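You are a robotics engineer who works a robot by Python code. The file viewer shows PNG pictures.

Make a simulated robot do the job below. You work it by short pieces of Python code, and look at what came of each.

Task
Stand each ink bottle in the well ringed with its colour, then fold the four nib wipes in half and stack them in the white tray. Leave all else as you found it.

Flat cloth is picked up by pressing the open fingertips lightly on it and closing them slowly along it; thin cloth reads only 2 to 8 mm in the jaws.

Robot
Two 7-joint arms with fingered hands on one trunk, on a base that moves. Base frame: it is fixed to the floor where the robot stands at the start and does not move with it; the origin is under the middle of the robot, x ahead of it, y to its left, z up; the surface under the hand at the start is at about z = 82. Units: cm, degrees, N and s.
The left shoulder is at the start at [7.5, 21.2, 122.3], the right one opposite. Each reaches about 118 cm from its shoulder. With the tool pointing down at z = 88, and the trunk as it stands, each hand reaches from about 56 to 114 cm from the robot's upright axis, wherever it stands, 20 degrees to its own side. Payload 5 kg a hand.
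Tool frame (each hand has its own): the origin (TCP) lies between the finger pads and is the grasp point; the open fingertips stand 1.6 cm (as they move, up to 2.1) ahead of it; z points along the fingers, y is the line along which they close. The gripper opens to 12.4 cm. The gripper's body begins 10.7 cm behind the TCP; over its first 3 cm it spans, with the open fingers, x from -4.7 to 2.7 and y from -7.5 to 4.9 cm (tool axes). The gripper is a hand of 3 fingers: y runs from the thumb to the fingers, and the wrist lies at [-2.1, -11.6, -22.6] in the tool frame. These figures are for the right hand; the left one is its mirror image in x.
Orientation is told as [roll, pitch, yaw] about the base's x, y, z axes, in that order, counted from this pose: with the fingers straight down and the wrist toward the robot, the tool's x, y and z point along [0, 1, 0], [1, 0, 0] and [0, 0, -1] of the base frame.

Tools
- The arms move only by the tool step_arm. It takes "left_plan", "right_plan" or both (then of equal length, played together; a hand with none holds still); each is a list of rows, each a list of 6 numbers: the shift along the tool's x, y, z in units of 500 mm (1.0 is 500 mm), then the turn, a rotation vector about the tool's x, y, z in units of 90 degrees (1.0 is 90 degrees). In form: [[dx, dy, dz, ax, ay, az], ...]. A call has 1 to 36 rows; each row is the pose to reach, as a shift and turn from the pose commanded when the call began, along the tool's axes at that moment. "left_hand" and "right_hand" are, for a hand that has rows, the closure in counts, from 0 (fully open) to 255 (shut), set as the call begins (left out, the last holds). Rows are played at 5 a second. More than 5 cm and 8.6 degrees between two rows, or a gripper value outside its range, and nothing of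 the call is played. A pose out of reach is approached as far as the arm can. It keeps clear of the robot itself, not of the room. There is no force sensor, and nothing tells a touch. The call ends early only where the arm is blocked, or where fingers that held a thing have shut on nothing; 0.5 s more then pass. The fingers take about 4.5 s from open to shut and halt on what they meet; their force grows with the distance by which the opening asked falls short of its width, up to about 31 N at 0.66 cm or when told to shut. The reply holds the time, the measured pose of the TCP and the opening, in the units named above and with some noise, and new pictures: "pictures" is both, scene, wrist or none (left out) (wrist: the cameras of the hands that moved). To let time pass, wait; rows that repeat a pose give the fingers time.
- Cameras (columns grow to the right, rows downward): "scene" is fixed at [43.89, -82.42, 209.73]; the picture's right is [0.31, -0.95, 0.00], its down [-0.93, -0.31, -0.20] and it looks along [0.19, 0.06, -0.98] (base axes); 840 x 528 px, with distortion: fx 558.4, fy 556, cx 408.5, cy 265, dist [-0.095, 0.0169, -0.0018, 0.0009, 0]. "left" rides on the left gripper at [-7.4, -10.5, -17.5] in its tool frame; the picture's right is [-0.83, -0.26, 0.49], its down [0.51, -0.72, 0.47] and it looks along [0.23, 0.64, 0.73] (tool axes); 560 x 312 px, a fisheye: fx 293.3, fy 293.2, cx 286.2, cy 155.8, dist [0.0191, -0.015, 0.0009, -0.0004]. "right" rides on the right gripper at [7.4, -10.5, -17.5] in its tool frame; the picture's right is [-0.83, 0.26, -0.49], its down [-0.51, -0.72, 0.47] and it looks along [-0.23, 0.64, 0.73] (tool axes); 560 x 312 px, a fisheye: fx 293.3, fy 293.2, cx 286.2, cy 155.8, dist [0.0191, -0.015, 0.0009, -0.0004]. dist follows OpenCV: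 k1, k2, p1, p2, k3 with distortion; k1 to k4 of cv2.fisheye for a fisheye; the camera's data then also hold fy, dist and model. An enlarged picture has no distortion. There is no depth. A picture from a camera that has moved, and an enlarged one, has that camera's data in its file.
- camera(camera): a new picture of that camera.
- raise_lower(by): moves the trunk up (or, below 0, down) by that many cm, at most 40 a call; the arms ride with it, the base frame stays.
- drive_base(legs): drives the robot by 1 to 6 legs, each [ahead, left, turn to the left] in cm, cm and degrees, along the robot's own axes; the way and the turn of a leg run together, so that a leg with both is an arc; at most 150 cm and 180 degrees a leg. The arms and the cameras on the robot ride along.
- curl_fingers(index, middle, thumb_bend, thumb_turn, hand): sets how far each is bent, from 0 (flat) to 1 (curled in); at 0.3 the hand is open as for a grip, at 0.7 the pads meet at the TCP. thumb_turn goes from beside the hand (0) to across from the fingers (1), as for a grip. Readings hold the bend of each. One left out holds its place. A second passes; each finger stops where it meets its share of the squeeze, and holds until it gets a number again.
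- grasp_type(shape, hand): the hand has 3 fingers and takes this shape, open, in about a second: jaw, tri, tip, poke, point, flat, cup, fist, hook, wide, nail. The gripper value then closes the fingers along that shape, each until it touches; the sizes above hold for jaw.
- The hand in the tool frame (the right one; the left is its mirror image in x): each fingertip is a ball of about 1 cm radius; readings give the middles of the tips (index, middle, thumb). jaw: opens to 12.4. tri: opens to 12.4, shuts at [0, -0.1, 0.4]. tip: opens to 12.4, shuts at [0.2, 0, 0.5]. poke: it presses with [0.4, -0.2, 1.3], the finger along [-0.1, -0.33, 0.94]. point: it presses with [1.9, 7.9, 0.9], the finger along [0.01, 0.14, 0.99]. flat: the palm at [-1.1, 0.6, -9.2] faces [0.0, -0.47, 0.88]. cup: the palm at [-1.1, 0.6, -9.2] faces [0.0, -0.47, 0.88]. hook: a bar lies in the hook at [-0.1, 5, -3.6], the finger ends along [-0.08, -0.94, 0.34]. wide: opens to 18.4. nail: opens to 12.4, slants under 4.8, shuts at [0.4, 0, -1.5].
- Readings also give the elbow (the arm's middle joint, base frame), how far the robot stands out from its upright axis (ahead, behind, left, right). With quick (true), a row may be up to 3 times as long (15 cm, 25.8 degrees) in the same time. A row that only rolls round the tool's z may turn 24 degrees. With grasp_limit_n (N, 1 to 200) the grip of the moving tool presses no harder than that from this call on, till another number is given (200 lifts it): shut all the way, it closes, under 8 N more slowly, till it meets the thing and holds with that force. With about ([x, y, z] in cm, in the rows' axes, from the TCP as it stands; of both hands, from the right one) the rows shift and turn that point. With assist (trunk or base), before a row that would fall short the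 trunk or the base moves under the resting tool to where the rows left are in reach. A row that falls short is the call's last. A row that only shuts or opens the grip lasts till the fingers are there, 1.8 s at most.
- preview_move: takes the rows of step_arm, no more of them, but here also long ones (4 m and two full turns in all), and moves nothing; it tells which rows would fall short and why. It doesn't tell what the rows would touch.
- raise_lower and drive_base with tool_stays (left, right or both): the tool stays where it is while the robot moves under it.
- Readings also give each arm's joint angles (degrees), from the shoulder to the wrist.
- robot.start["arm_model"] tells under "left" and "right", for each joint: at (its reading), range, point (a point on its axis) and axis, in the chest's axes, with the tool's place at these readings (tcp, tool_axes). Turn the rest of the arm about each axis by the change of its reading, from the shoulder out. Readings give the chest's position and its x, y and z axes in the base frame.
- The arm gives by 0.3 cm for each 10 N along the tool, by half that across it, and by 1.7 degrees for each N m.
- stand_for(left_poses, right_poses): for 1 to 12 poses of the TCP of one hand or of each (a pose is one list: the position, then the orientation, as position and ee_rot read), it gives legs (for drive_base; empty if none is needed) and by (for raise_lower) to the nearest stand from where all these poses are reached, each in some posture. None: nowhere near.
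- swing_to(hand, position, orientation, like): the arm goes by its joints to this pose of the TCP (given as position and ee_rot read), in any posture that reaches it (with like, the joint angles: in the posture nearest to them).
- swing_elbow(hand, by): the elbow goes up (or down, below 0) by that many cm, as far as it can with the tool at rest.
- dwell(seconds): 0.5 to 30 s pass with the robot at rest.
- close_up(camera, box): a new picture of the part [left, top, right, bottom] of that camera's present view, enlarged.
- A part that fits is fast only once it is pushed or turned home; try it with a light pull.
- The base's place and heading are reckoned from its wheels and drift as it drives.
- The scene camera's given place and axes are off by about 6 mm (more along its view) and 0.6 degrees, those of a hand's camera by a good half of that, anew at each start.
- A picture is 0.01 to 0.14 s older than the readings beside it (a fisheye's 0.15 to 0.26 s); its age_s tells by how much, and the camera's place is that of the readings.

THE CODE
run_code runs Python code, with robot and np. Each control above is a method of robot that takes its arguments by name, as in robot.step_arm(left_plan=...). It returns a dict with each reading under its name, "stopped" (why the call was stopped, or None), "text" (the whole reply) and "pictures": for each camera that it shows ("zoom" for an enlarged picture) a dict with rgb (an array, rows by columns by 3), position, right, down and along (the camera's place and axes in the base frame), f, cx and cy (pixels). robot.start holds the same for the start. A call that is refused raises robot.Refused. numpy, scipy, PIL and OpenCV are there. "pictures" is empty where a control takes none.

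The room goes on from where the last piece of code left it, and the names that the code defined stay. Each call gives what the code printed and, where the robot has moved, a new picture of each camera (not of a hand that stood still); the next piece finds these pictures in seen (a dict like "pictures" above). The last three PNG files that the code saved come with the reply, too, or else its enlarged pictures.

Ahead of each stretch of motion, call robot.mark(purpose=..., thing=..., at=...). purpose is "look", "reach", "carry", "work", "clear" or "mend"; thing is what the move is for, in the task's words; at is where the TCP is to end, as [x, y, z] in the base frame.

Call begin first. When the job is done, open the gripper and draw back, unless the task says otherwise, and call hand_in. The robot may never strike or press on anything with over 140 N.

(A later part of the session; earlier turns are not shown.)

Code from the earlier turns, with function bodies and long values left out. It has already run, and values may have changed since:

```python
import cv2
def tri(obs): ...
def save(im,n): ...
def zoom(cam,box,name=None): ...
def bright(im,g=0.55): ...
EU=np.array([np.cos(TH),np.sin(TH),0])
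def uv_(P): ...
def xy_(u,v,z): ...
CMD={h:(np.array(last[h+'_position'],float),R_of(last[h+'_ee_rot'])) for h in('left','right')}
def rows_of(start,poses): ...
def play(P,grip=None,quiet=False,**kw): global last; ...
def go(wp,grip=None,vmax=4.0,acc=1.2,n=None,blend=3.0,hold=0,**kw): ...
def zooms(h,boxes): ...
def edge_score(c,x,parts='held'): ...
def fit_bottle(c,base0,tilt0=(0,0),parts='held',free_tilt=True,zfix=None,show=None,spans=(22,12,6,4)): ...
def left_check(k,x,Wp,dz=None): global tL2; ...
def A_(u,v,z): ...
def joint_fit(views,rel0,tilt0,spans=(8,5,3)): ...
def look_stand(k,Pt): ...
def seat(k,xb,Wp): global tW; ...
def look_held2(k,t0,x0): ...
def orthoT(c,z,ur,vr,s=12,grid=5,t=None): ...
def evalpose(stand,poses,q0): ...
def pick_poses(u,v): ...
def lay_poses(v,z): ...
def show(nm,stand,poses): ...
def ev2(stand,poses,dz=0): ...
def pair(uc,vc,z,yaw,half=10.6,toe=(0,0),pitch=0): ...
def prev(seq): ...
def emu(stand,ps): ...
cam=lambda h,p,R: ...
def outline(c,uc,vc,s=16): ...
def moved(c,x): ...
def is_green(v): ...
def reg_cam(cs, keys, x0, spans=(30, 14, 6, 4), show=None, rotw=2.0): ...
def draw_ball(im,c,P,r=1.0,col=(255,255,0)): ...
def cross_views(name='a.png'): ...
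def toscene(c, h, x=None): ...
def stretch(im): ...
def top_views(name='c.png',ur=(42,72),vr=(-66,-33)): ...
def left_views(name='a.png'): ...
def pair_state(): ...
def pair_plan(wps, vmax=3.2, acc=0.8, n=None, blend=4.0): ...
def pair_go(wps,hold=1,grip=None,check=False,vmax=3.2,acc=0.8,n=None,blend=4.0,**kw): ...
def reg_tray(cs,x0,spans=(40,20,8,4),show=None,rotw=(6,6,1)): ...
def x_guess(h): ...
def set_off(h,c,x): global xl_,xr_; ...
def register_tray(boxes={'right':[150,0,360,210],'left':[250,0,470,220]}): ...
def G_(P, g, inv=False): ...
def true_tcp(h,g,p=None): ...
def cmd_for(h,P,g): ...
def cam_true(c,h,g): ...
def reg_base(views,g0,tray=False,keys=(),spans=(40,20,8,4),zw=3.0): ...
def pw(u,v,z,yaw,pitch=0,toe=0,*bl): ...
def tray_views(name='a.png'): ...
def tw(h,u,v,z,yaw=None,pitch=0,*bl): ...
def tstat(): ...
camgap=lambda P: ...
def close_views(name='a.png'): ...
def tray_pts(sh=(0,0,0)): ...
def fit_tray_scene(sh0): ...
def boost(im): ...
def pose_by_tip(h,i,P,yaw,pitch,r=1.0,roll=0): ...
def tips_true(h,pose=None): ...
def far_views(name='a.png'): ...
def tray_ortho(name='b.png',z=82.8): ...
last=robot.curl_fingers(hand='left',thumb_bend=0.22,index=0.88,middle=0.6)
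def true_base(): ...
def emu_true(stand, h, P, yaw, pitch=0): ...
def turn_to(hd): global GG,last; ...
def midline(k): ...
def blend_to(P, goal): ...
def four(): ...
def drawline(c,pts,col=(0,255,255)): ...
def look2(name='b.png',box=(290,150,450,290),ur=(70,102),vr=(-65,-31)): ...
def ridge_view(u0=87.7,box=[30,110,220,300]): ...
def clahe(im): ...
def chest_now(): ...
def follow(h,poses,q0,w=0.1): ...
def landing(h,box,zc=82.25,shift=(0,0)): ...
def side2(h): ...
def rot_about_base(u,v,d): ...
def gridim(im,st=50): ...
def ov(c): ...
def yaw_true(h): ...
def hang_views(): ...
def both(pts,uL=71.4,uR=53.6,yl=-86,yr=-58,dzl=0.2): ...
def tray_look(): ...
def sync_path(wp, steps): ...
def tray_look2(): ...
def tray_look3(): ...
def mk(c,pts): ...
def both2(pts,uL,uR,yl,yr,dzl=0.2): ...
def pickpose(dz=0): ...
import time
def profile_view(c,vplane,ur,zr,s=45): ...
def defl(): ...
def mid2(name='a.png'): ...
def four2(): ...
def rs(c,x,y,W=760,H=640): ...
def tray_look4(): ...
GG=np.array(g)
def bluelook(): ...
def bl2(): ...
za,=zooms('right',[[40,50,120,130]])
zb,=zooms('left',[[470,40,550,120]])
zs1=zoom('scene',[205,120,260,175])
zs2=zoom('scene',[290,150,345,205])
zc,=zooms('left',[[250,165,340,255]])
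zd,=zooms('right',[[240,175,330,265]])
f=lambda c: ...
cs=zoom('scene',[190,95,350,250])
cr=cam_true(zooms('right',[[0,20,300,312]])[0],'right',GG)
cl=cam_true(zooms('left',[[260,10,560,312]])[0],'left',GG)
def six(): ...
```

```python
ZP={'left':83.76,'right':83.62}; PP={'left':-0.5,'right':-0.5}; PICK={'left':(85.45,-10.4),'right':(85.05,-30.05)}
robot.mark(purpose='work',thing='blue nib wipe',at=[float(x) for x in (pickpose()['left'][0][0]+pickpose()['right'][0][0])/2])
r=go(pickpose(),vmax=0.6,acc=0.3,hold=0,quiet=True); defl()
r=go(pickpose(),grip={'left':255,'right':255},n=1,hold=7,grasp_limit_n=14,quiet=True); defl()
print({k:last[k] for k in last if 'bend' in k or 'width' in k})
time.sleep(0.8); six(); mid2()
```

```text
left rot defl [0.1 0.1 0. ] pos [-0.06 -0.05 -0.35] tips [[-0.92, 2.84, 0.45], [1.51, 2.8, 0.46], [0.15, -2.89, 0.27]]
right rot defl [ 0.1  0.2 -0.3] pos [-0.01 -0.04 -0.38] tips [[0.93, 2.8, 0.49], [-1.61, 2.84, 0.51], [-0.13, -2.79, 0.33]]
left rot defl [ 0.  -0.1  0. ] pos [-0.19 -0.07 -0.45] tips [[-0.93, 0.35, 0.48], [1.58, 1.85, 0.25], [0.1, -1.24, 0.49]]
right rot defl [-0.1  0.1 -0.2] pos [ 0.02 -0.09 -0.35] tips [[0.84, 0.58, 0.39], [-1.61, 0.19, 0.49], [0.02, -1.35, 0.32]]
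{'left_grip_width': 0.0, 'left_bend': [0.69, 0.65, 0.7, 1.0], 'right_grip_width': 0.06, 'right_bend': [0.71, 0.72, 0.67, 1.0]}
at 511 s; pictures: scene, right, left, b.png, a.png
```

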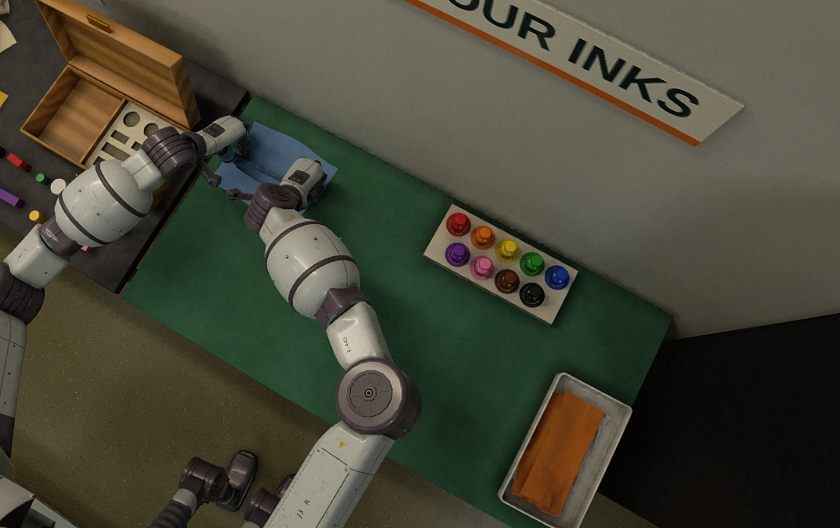

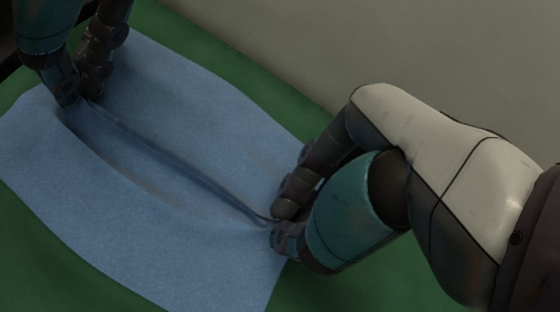

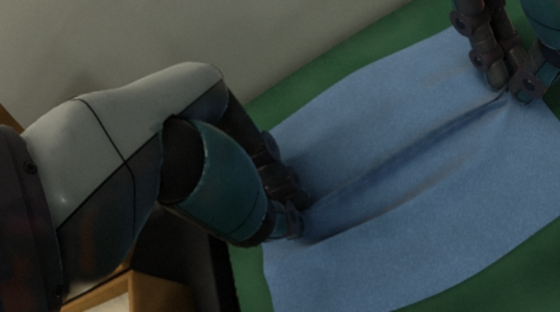

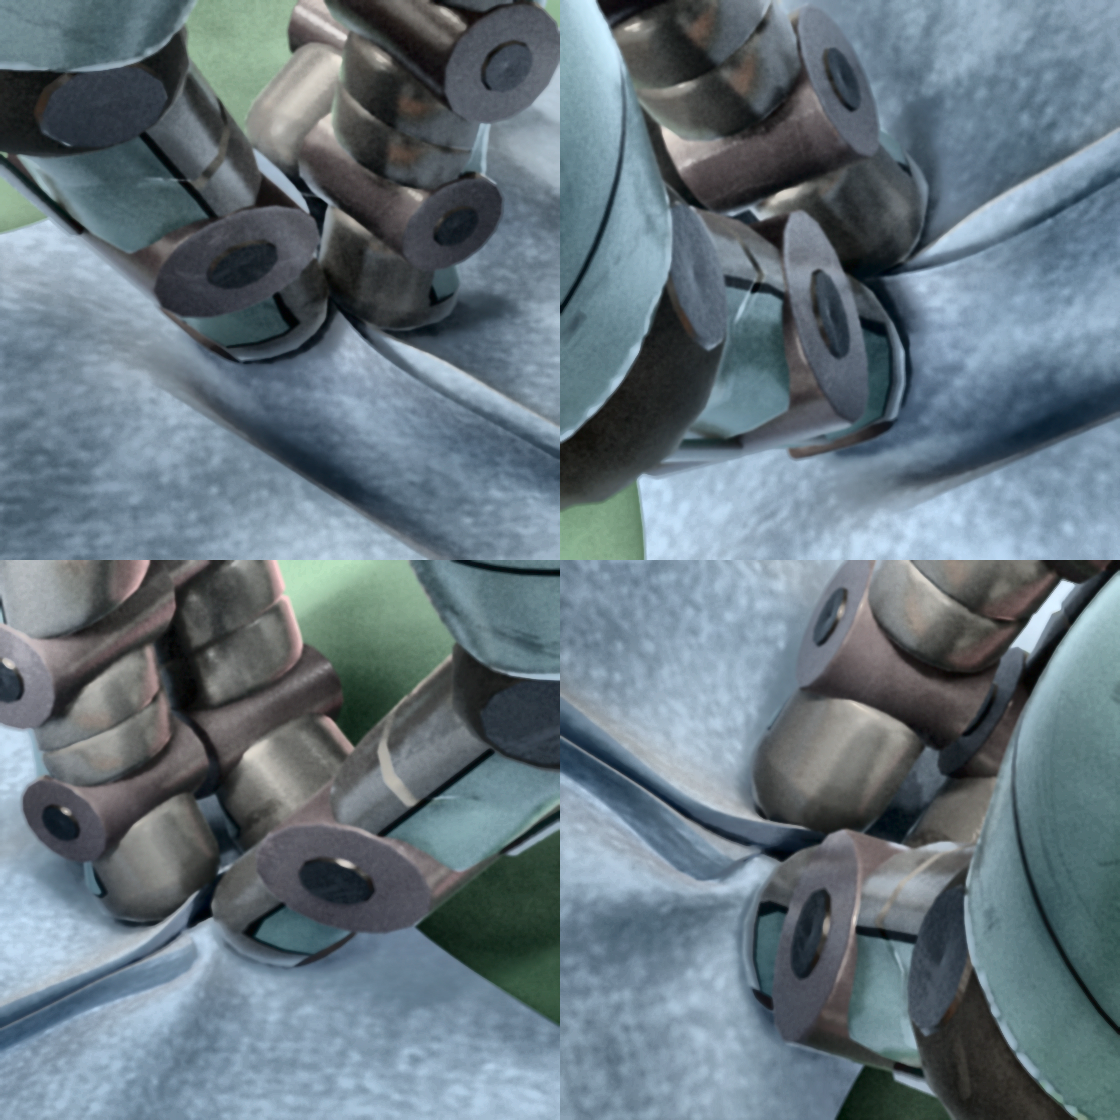

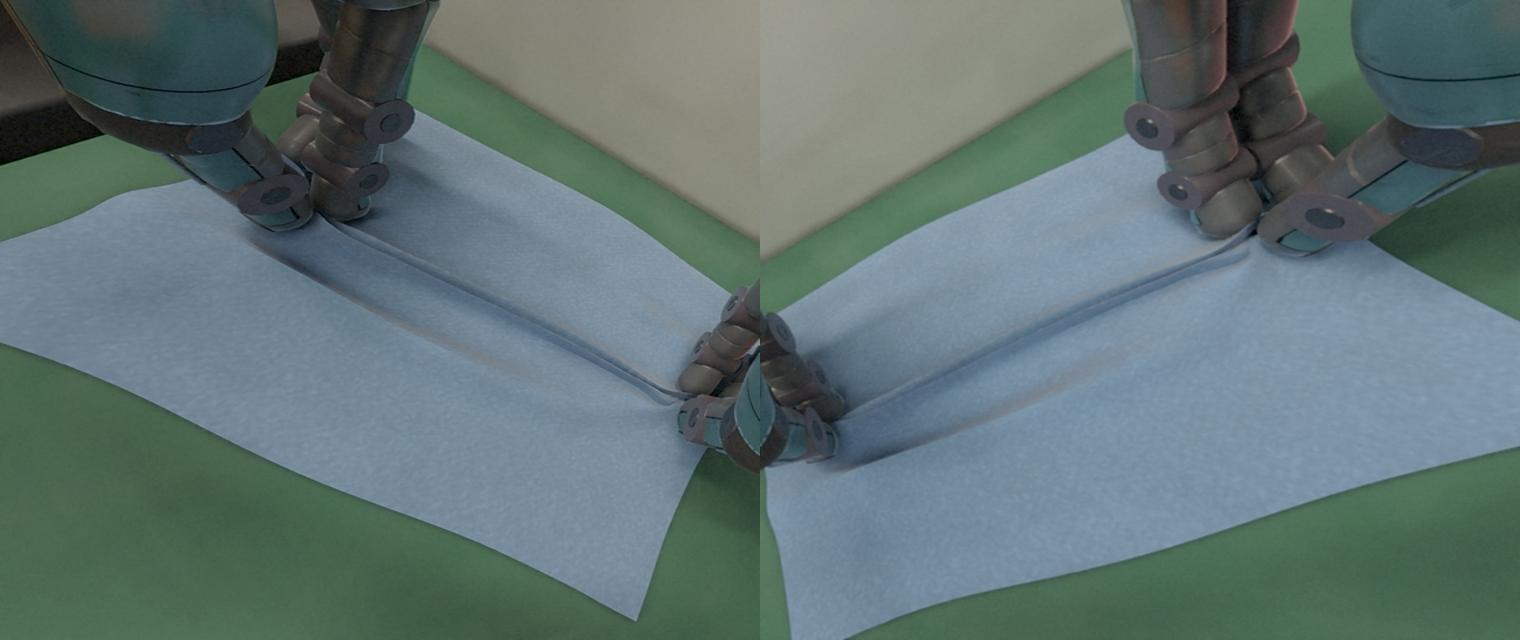

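```python
robot.mark(purpose='carry',thing='blue nib wipe',at=[float(x) for x in (CMD['left'][0]+CMD['right'][0])/2+[0,0,3.4]])
r=go(pickpose(3.4),vmax=0.7,acc=0.3,hold=1,quiet=True,grasp_limit_n=16); defl()
time.sleep(0.8); four2(); mid2()
```

```text
left rot defl [ 0.1 -0.   0. ] pos [-0.07 -0.02  0.01] tips [[-1.16, 0.38, 0.55], [1.58, 1.85, 0.25], [0.5, -0.4, 0.15]]
right rot defl [ 0.   0.1 -0.2] pos [ 0.03 -0.02  0.05] tips [[0.82, 0.5, 0.46], [-1.51, -0.13, 0.32], [0.11, -1.19, 0.31]]
at 513 s; pictures: scene, right, left, b.png, a.png
```

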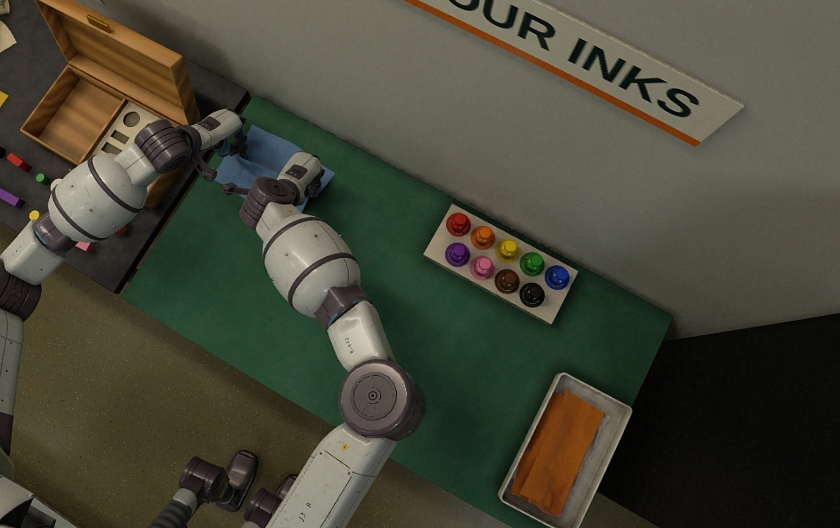

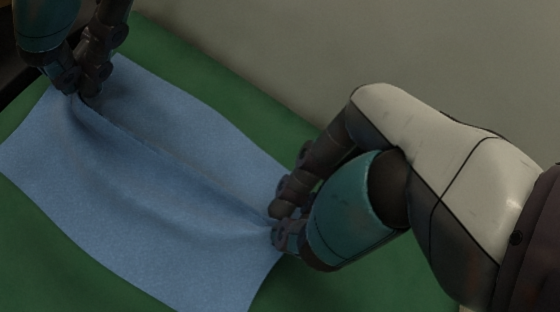

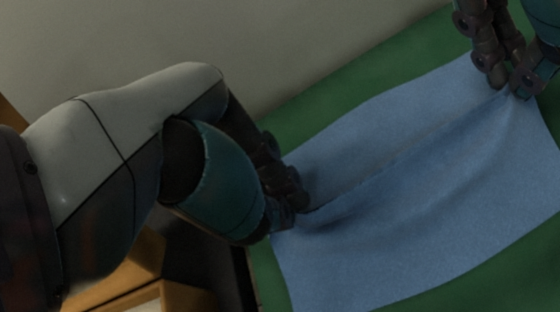

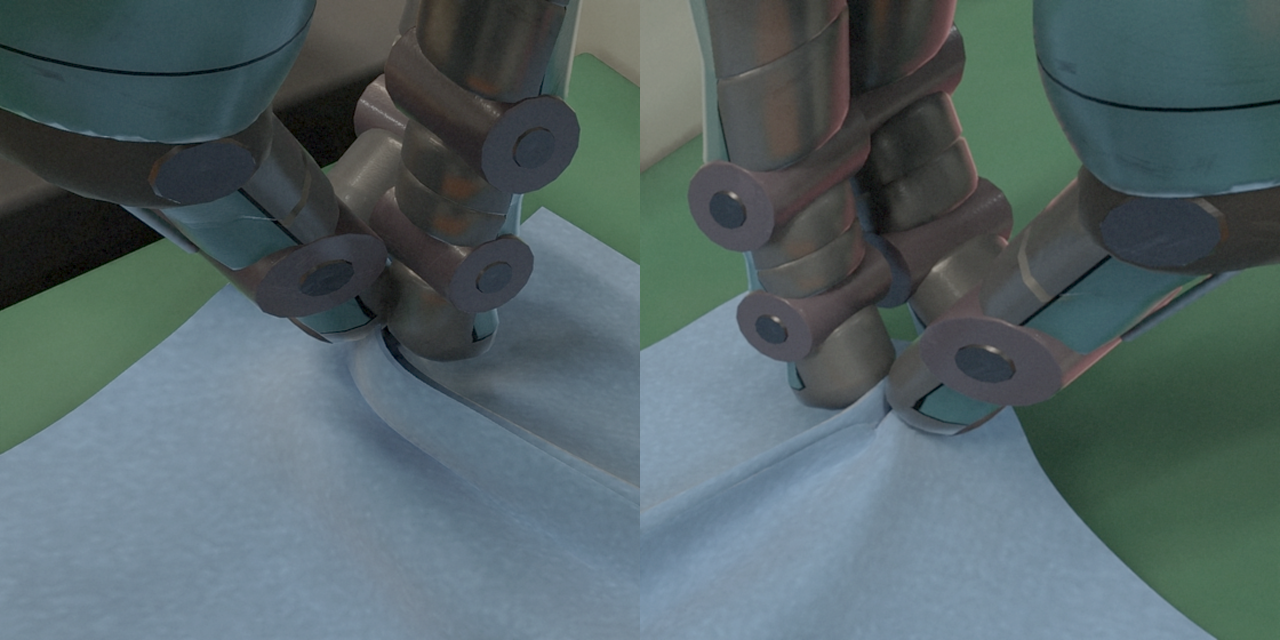

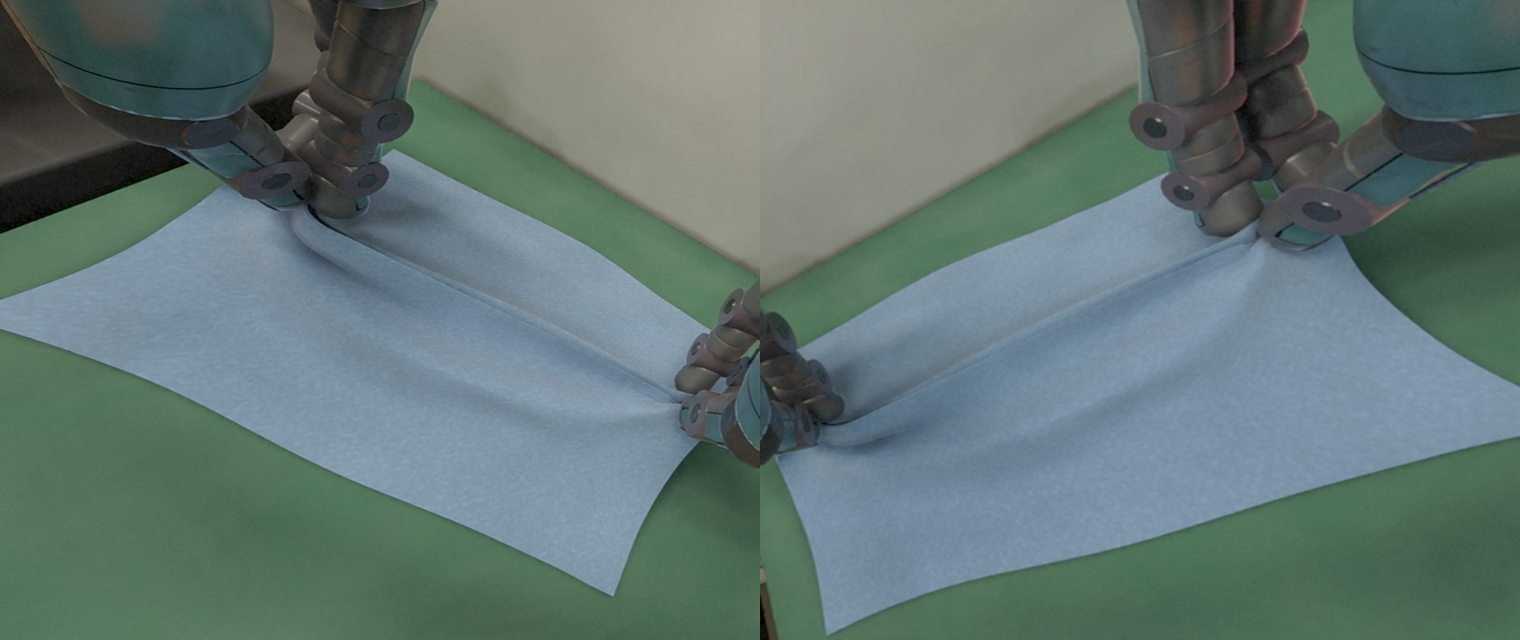

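```python
c0_,y0=pair_state(); ctrue=(uv_(true_tcp('left',GG))+uv_(true_tcp('right',GG)))/2
wps=[pw(ctrue[0]-0.5,ctrue[1],98.5,y0+GG[2],0,0)]
robot.mark(purpose='carry',thing='blue nib wipe',at=[float(x) for x in xy_(*wps[0][:3])])
r=pair_go(wps,hold=0,vmax=1.7,acc=0.35,quiet=True,check=True); defl(); tstat()
time.sleep(2.0)
cr=cam_true(zooms('right',[[0,40,330,312]])[0],'right',GG); cl=cam_true(zooms('left',[[250,30,560,312]])[0],'left',GG)
save(np.hstack([cv2.resize(bright(c['rgb'],.6),(760,640),interpolation=cv2.INTER_CUBIC) for c in (cr,cl)]),'a.png'); four2()
zs=zoom('scene',[170,90,350,230]); save(bright(zs['rgb'],.6),'c.png')
```

```text
left rot defl [ 0.1  0.  -0.1] pos [-0.03 -0.04 -0.04] tips [[-1.16, 0.38, 0.55], [1.58, 1.85, 0.25], [0.51, -0.17, 0.2]]
right rot defl [-0.   0.  -0.1] pos [ 0.01 -0.07  0.03] tips [[0.82, 0.5, 0.46], [-1.51, -0.13, 0.32], [0.11, -1.19, 0.31]]
left true [ 84.89 -10.45  98.62] meas-cmd [-0.05 -0.02  0.04]
right true [ 84.45 -30.05  98.41] meas-cmd [-0.07  0.03 -0.03]
at 517 s; pictures: scene, right, left, a.png, b.png, c.png
```

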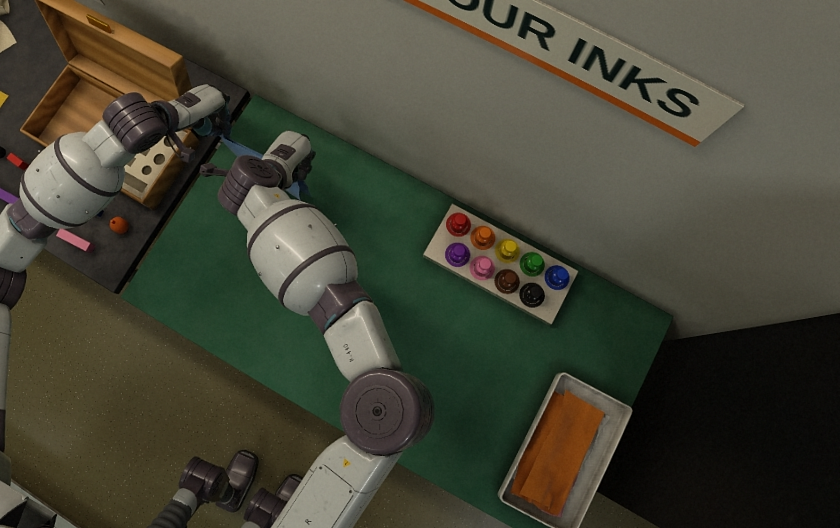

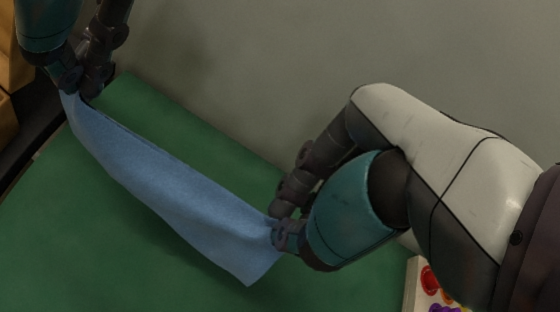

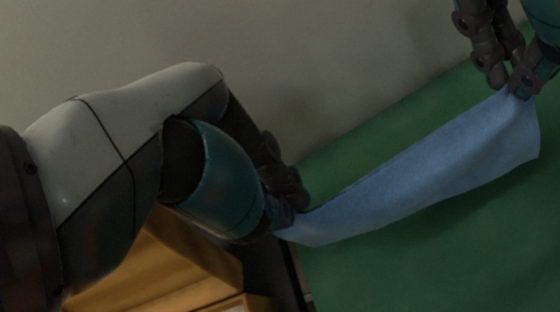

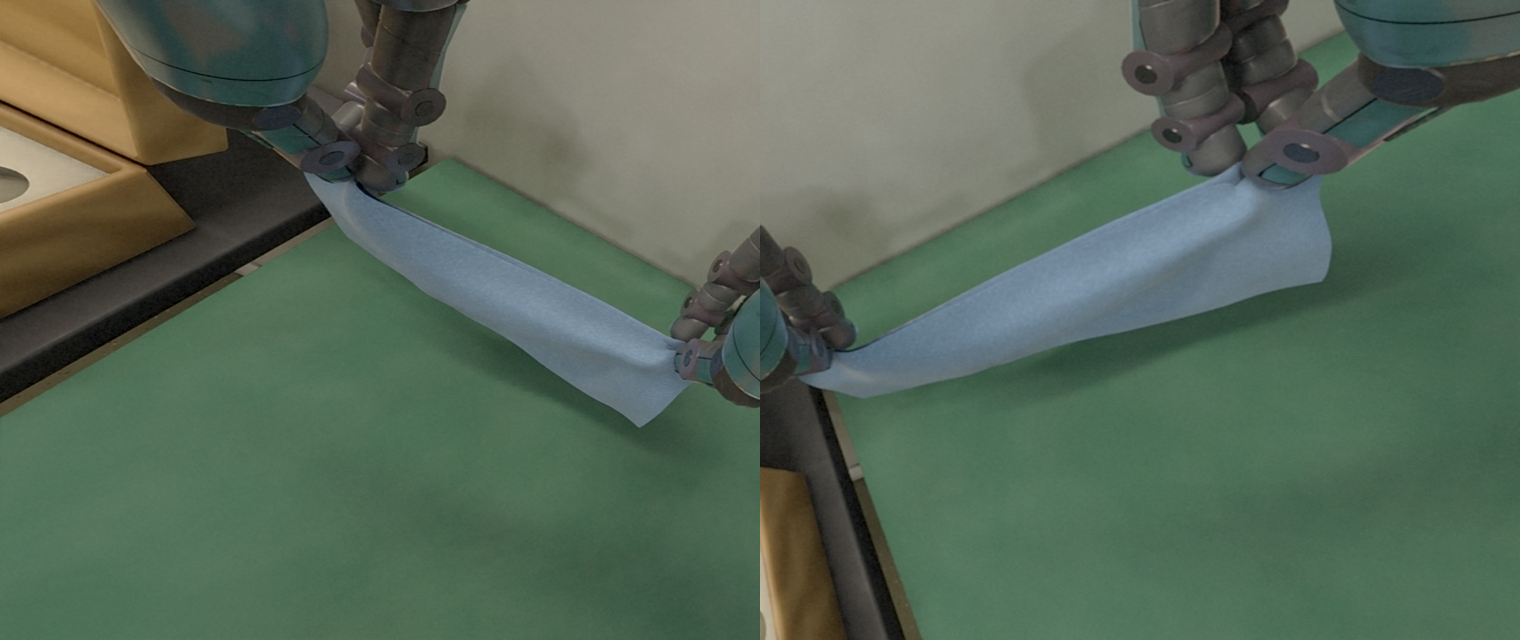

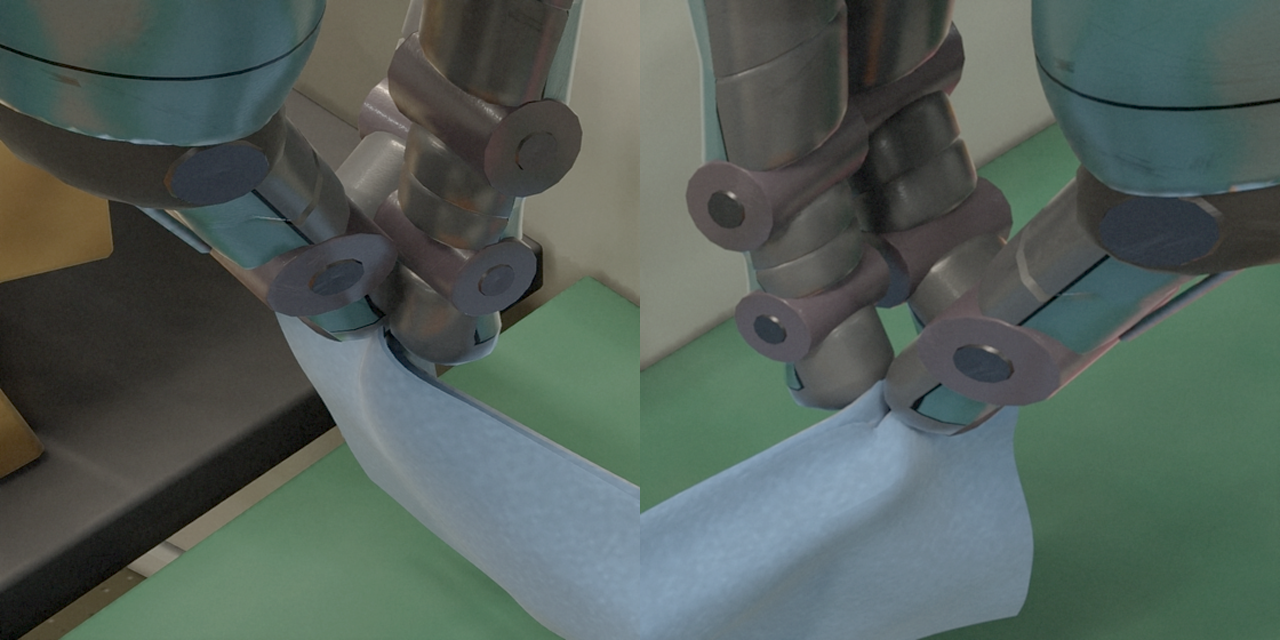

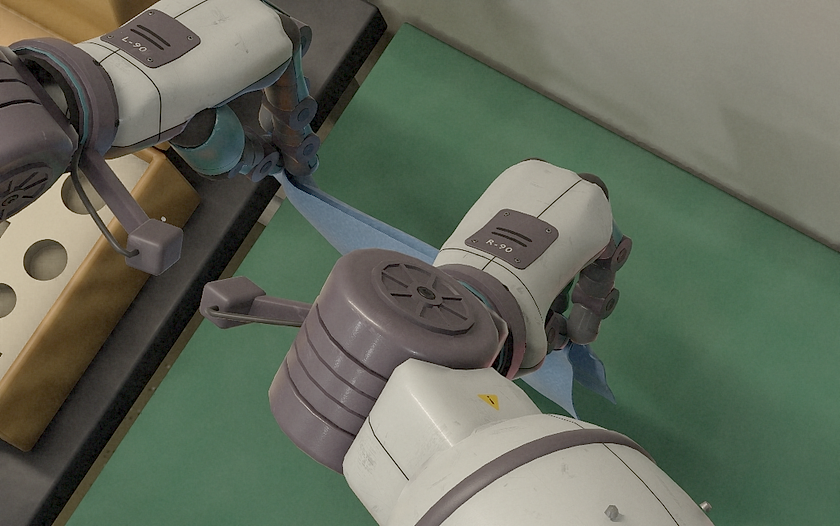

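```python
(bu,bv),hd=true_base(); dturn=hd+50
cu,cv_=rot_about_base(57.5,-92,dturn); print(cu,cv_,dturn)
wps=[pw(cu,cv_,99.0,-90+dturn,0,2)]
robot.mark(purpose='carry',thing='blue nib wipe',at=[float(x) for x in xy_(57.5,-92,99)])
r=pair_go(wps,hold=0,vmax=2.6,acc=0.45,quiet=True,check=True)
if r is not None and not r['stopped']:
    turn_to(-51.3)
    time.sleep(2.0)
    vw=[('right',zooms('right',[[90,5,320,225]])[0]),('left',zooms('left',[[245,10,475,220]])[0])]
    g=reg_base(vw,GG,tray=True,spans=(24,12,6,4))
    cs=zoom('scene',[470,350,650,528])
    save(np.hstack([bright(orthoT(c,85.7,(42,80),(-123,-96),15),.65) for c in (cam_true(vw[0][1],'right',g),cam_true(vw[1][1],'left',g),cs)]),'b.png')
```

```text
68.92098621612313 -22.385353622269818 55.09678437773156
left uv [ 70.5  -90.55  98.64] rot [0.1, -0.5, -98.2] w 0.0 q [87.3, 50.6, -48.5, 97.1, 73.5, -70.8, -2.0] elb [ 64.9  -36.91 108.31] tips [[-0.91, 0.13, 0.34], [1.63, 1.08, 0.52], [0.23, -1.2, 0.38]]
right uv [ 51.28 -91.01  98.5 ] rot [0.0, -0.6, -93.9] w 0.0 q [128.7, 12.3, -103.6, 105.4, 67.0, -99.0, 126.4] elb [  13.45 -106.1   130.79] tips [[0.82, 0.5, 0.46], [-1.51, -0.13, 0.32], [-0.06, -1.13, 0.35]]
t 523.5 stopped None base [-10.57, -46.13, -59.7] chest [-7.74, -50.59, 123.8]
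turned -55.563334362297105 [  0.09  -0.68 -54.1 ] guess (array([ -3.3, -46.9]), np.float64(-51.49181562226845))
g [-2.42  0.66 -2.11  0.18] mean err 0.81 [77, 61] true L [ 66.53 -92.86  98.99] R [ 46.96 -92.9   98.76]
at 524 s; pictures: scene, right, left, a.png, b.png
```

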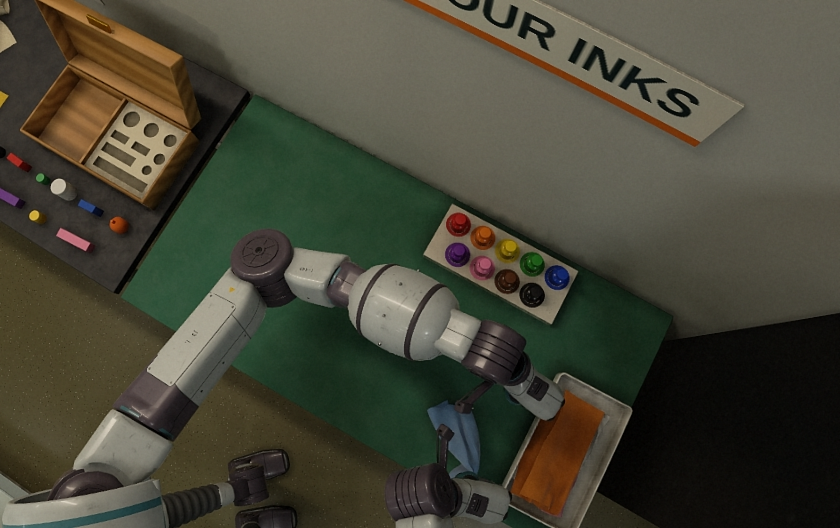

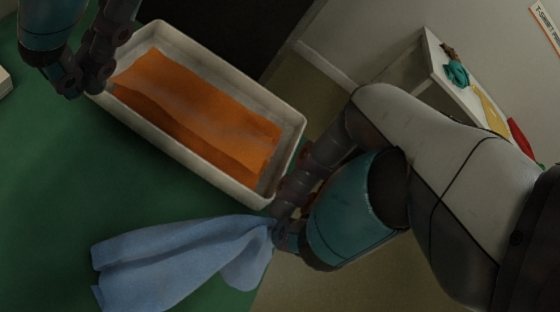

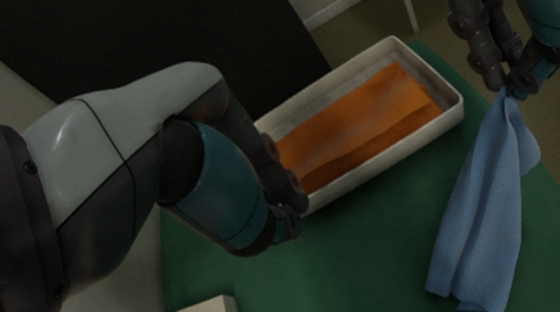

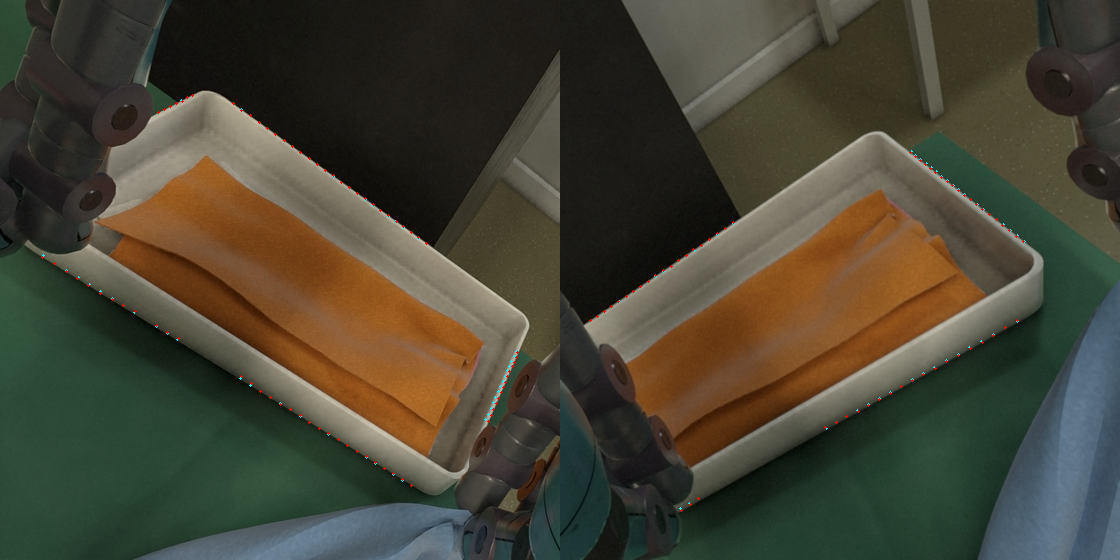

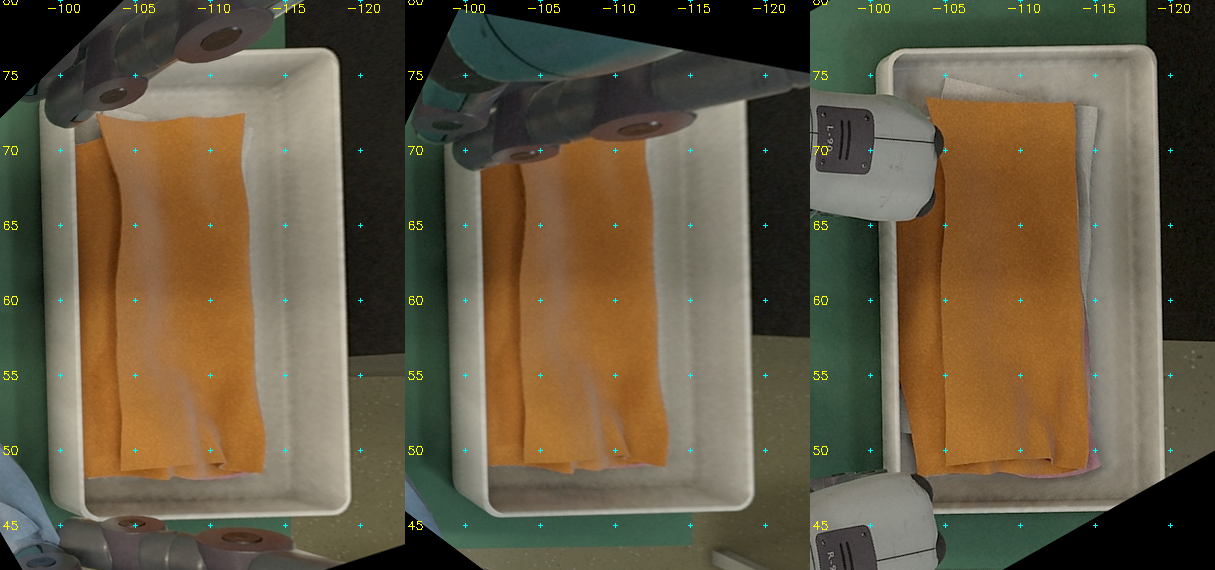

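```python
GG=np.array(g); (bu,bv),hd=true_base(); print(bu,bv,hd); tstat()
cr=cam_true(zooms('right',[[70,170,320,312]])[0],'right',GG); cl=cam_true(zooms('left',[[370,60,560,312]])[0],'left',GG); cs=zoom('scene',[400,385,520,500])
save(bright(cr['rgb'],.6),'a.png'); save(cv2.resize(bright(cl['rgb'],.6),None,fx=2,fy=2,interpolation=cv2.INTER_CUBIC),'b.png'); save(bright(cs['rgb'],.6),'c.png')
print(cr['rgb'].shape,cl['rgb'].shape,cs['rgb'].shape)
```

```text
-3.9098461390071195 -47.13189904780745 -50.61470316408567
left true [ 66.53 -92.86  98.99] meas-cmd [0. 0. 0.]
right true [ 46.96 -92.9   98.76] meas-cmd [0. 0. 0.]
(560, 560, 3) (560, 560, 3) (526, 840, 3)
at 524 s; pictures: a.png, b.png, c.png
```

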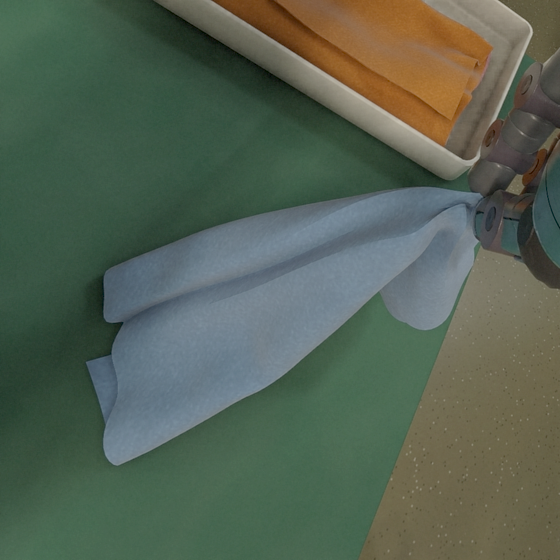

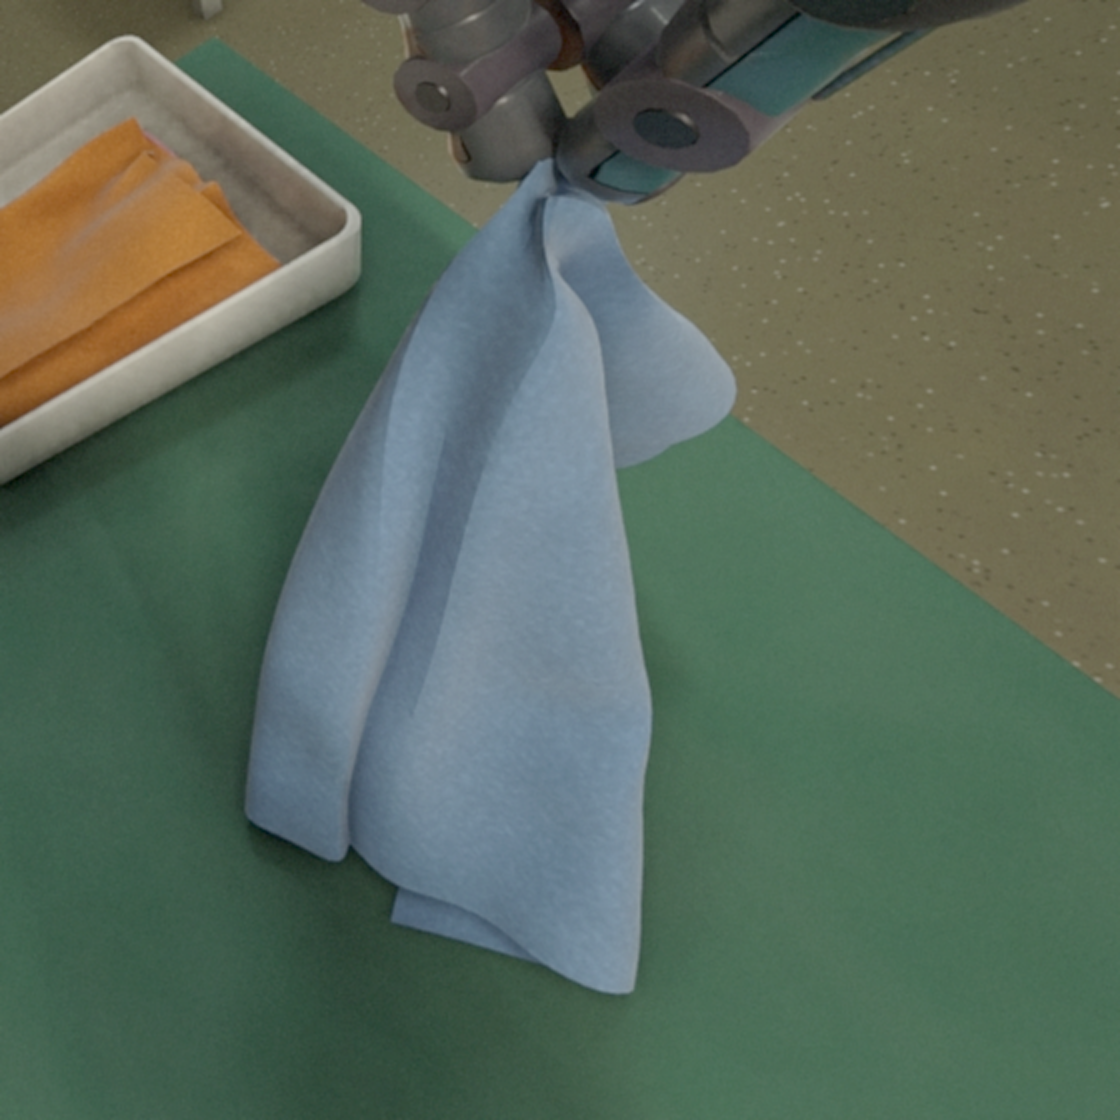

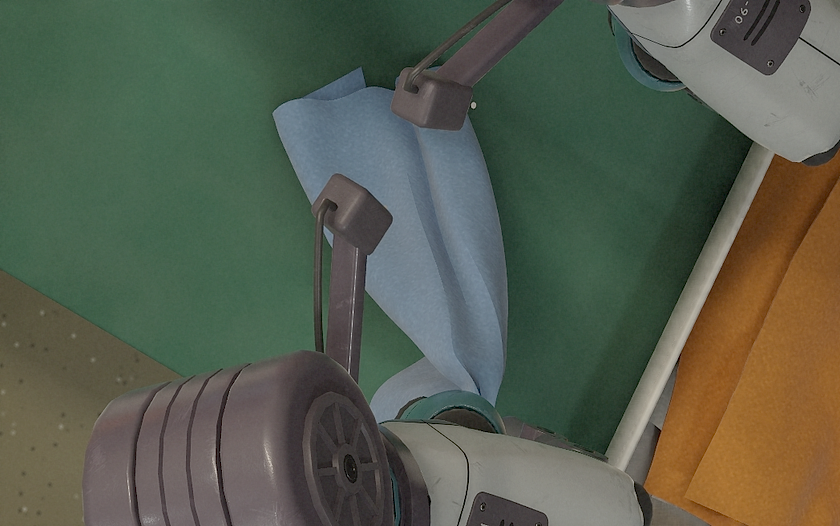

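```python
pts={'K':[(86,362),(196,460),(361,67)],'N':[(113,464),(316,496),(273,112)],'V':[(122,323),(175,423),None],'Fa':[(105,320),(170,430),None],'Fb':[(106,270),(123,408),(437,66)],
     'hem1':[(113,355),(200,444),(372,87)],'flap':[(445,325),(367,200),None]}
for k,(a,b,c) in pts.items():
    obs=[(cr,a),(cl,b)]+([(cs,c)] if c else [])
    X,e=tri(obs); print(k,uv_(X).round(1),e)
save(np.hstack([bright(orthoT(c,83.0,(42,66),(-98,-74),24),.6) for c in (cr,cl,cs)]),'a.png')
```

```text
K [ 58.6 -81.9  82.1] [0.36, 0.31, 0.58]
N [ 54.6 -79.1  84.9] [0.41, 0.25, 0.35]
V [ 58.5 -83.8  80. ] [0.08, 0.08]
Fa [ 59.  -83.4  81.8] [0.09, 0.09]
Fb [ 60.9 -85.6  80.9] [0.04, 0.19, 0.23]
hem1 [ 57.9 -82.6  82.3] [0.5, 0.43, 0.79]
flap [ 42.4 -90.7  84.8] [0.34, 0.34]
at 524 s; pictures: a.png
```

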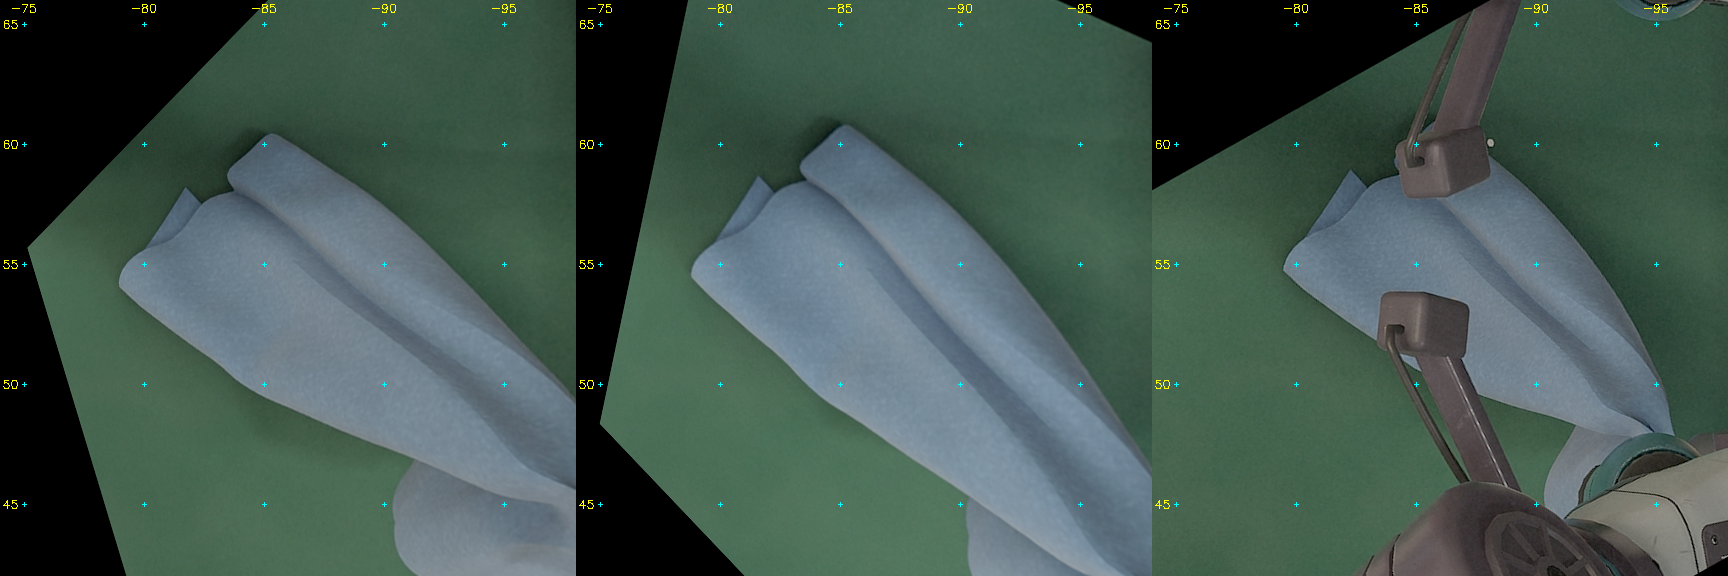

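```python
c0_,y0=pair_state(); ctrue=(uv_(true_tcp('left',GG))+uv_(true_tcp('right',GG)))/2; print(ctrue,y0+GG[2])
for zz in (108,109.5,111):
    wps=[pw(ctrue[0]+8,ctrue[1]+9,zz,y0+GG[2]+15,0,0)]
    P=pair_plan(wps,vmax=2.2,acc=0.4)
    print(zz,len(P['left']),robot.preview_move(**{h+'_plan':rows_of(CMD[h],P[h]) for h in P})['text'][:200].split('\n')[0],[uv_(true_tcp(h,GG,P[h][-1][0])).round(1) for h in P])
```

```text
[ 56.74 -92.88  98.88] -90.7396520460738
108 14 every row is in reach [array([ 74.2, -81.4, 108.1]), array([ 55.3, -86.4, 107.9])]
109.5 14 every row is in reach [array([ 74.2, -81.4, 109.6]), array([ 55.3, -86.4, 109.4])]
111 15 every row is in reach [array([ 74.2, -81.4, 111.1]), array([ 55.3, -86.4, 110.9])]
at 524 s; pictures: scene
```

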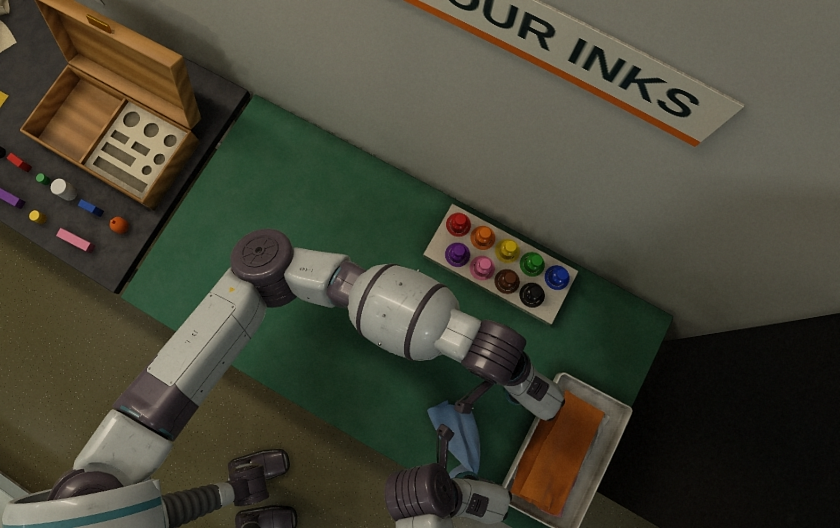

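```python
wps=[pw(ctrue[0]+8,ctrue[1]+9,110,y0+GG[2]+15,0,0)]
P=pair_plan(wps,vmax=2.0,acc=0.35)
n=len(P['left'])
P['left']=[(p+((i+1)/n)*(np.array([0,0,-5.0])+2.5*EU),R) for i,(p,R) in enumerate(P['left'])]
print(camgap(P)); t=robot.preview_move(**{h+'_plan':rows_of(CMD[h],P[h]) for h in P})['text']; print(t[:80])
if 'fall short' not in t:
    robot.mark(purpose='mend',thing='blue nib wipe',at=[float(x) for x in P['right'][-1][0]])
    r=play(P,quiet=True); tstat(); defl()
    time.sleep(2.8)
    cr=cam_true(zooms('right',[[150,172,330,312]])[0],'right',GG); cl=cam_true(zooms('left',[[340,0,560,260]])[0],'left',GG); cs=zoom('scene',[390,370,530,510])
    save(np.hstack([cv2.resize(bright(c['rgb'],.6),(760,760),interpolation=cv2.INTER_CUBIC) for c in (cr,cl)]),'a.png'); save(bright(cs['rgb'],.6),'c.png')
```

```text
5.466997974515289
every row is in reach
left fingertips at the last pose, as now bent (base frame)
left true [ 76.71 -81.55 105.16] meas-cmd [-0.04 -0.09  0.04]
right true [ 55.24 -86.4  109.9 ] meas-cmd [-0.01 -0.01  0.01]
left rot defl [ 0.1 -0.2  0.2] pos [-0.05  0.08 -0.04] tips [[-0.91, 0.13, 0.34], [1.63, 1.08, 0.52], [0.23, -1.2, 0.38]]
right rot defl [ 0.3 -0.1  0.2] pos [-0.01  0.01 -0.01] tips [[0.82, 0.5, 0.46], [-1.51, -0.13, 0.32], [-0.06, -1.13, 0.35]]
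at 529 s; pictures: scene, right, left, a.png, c.png
```

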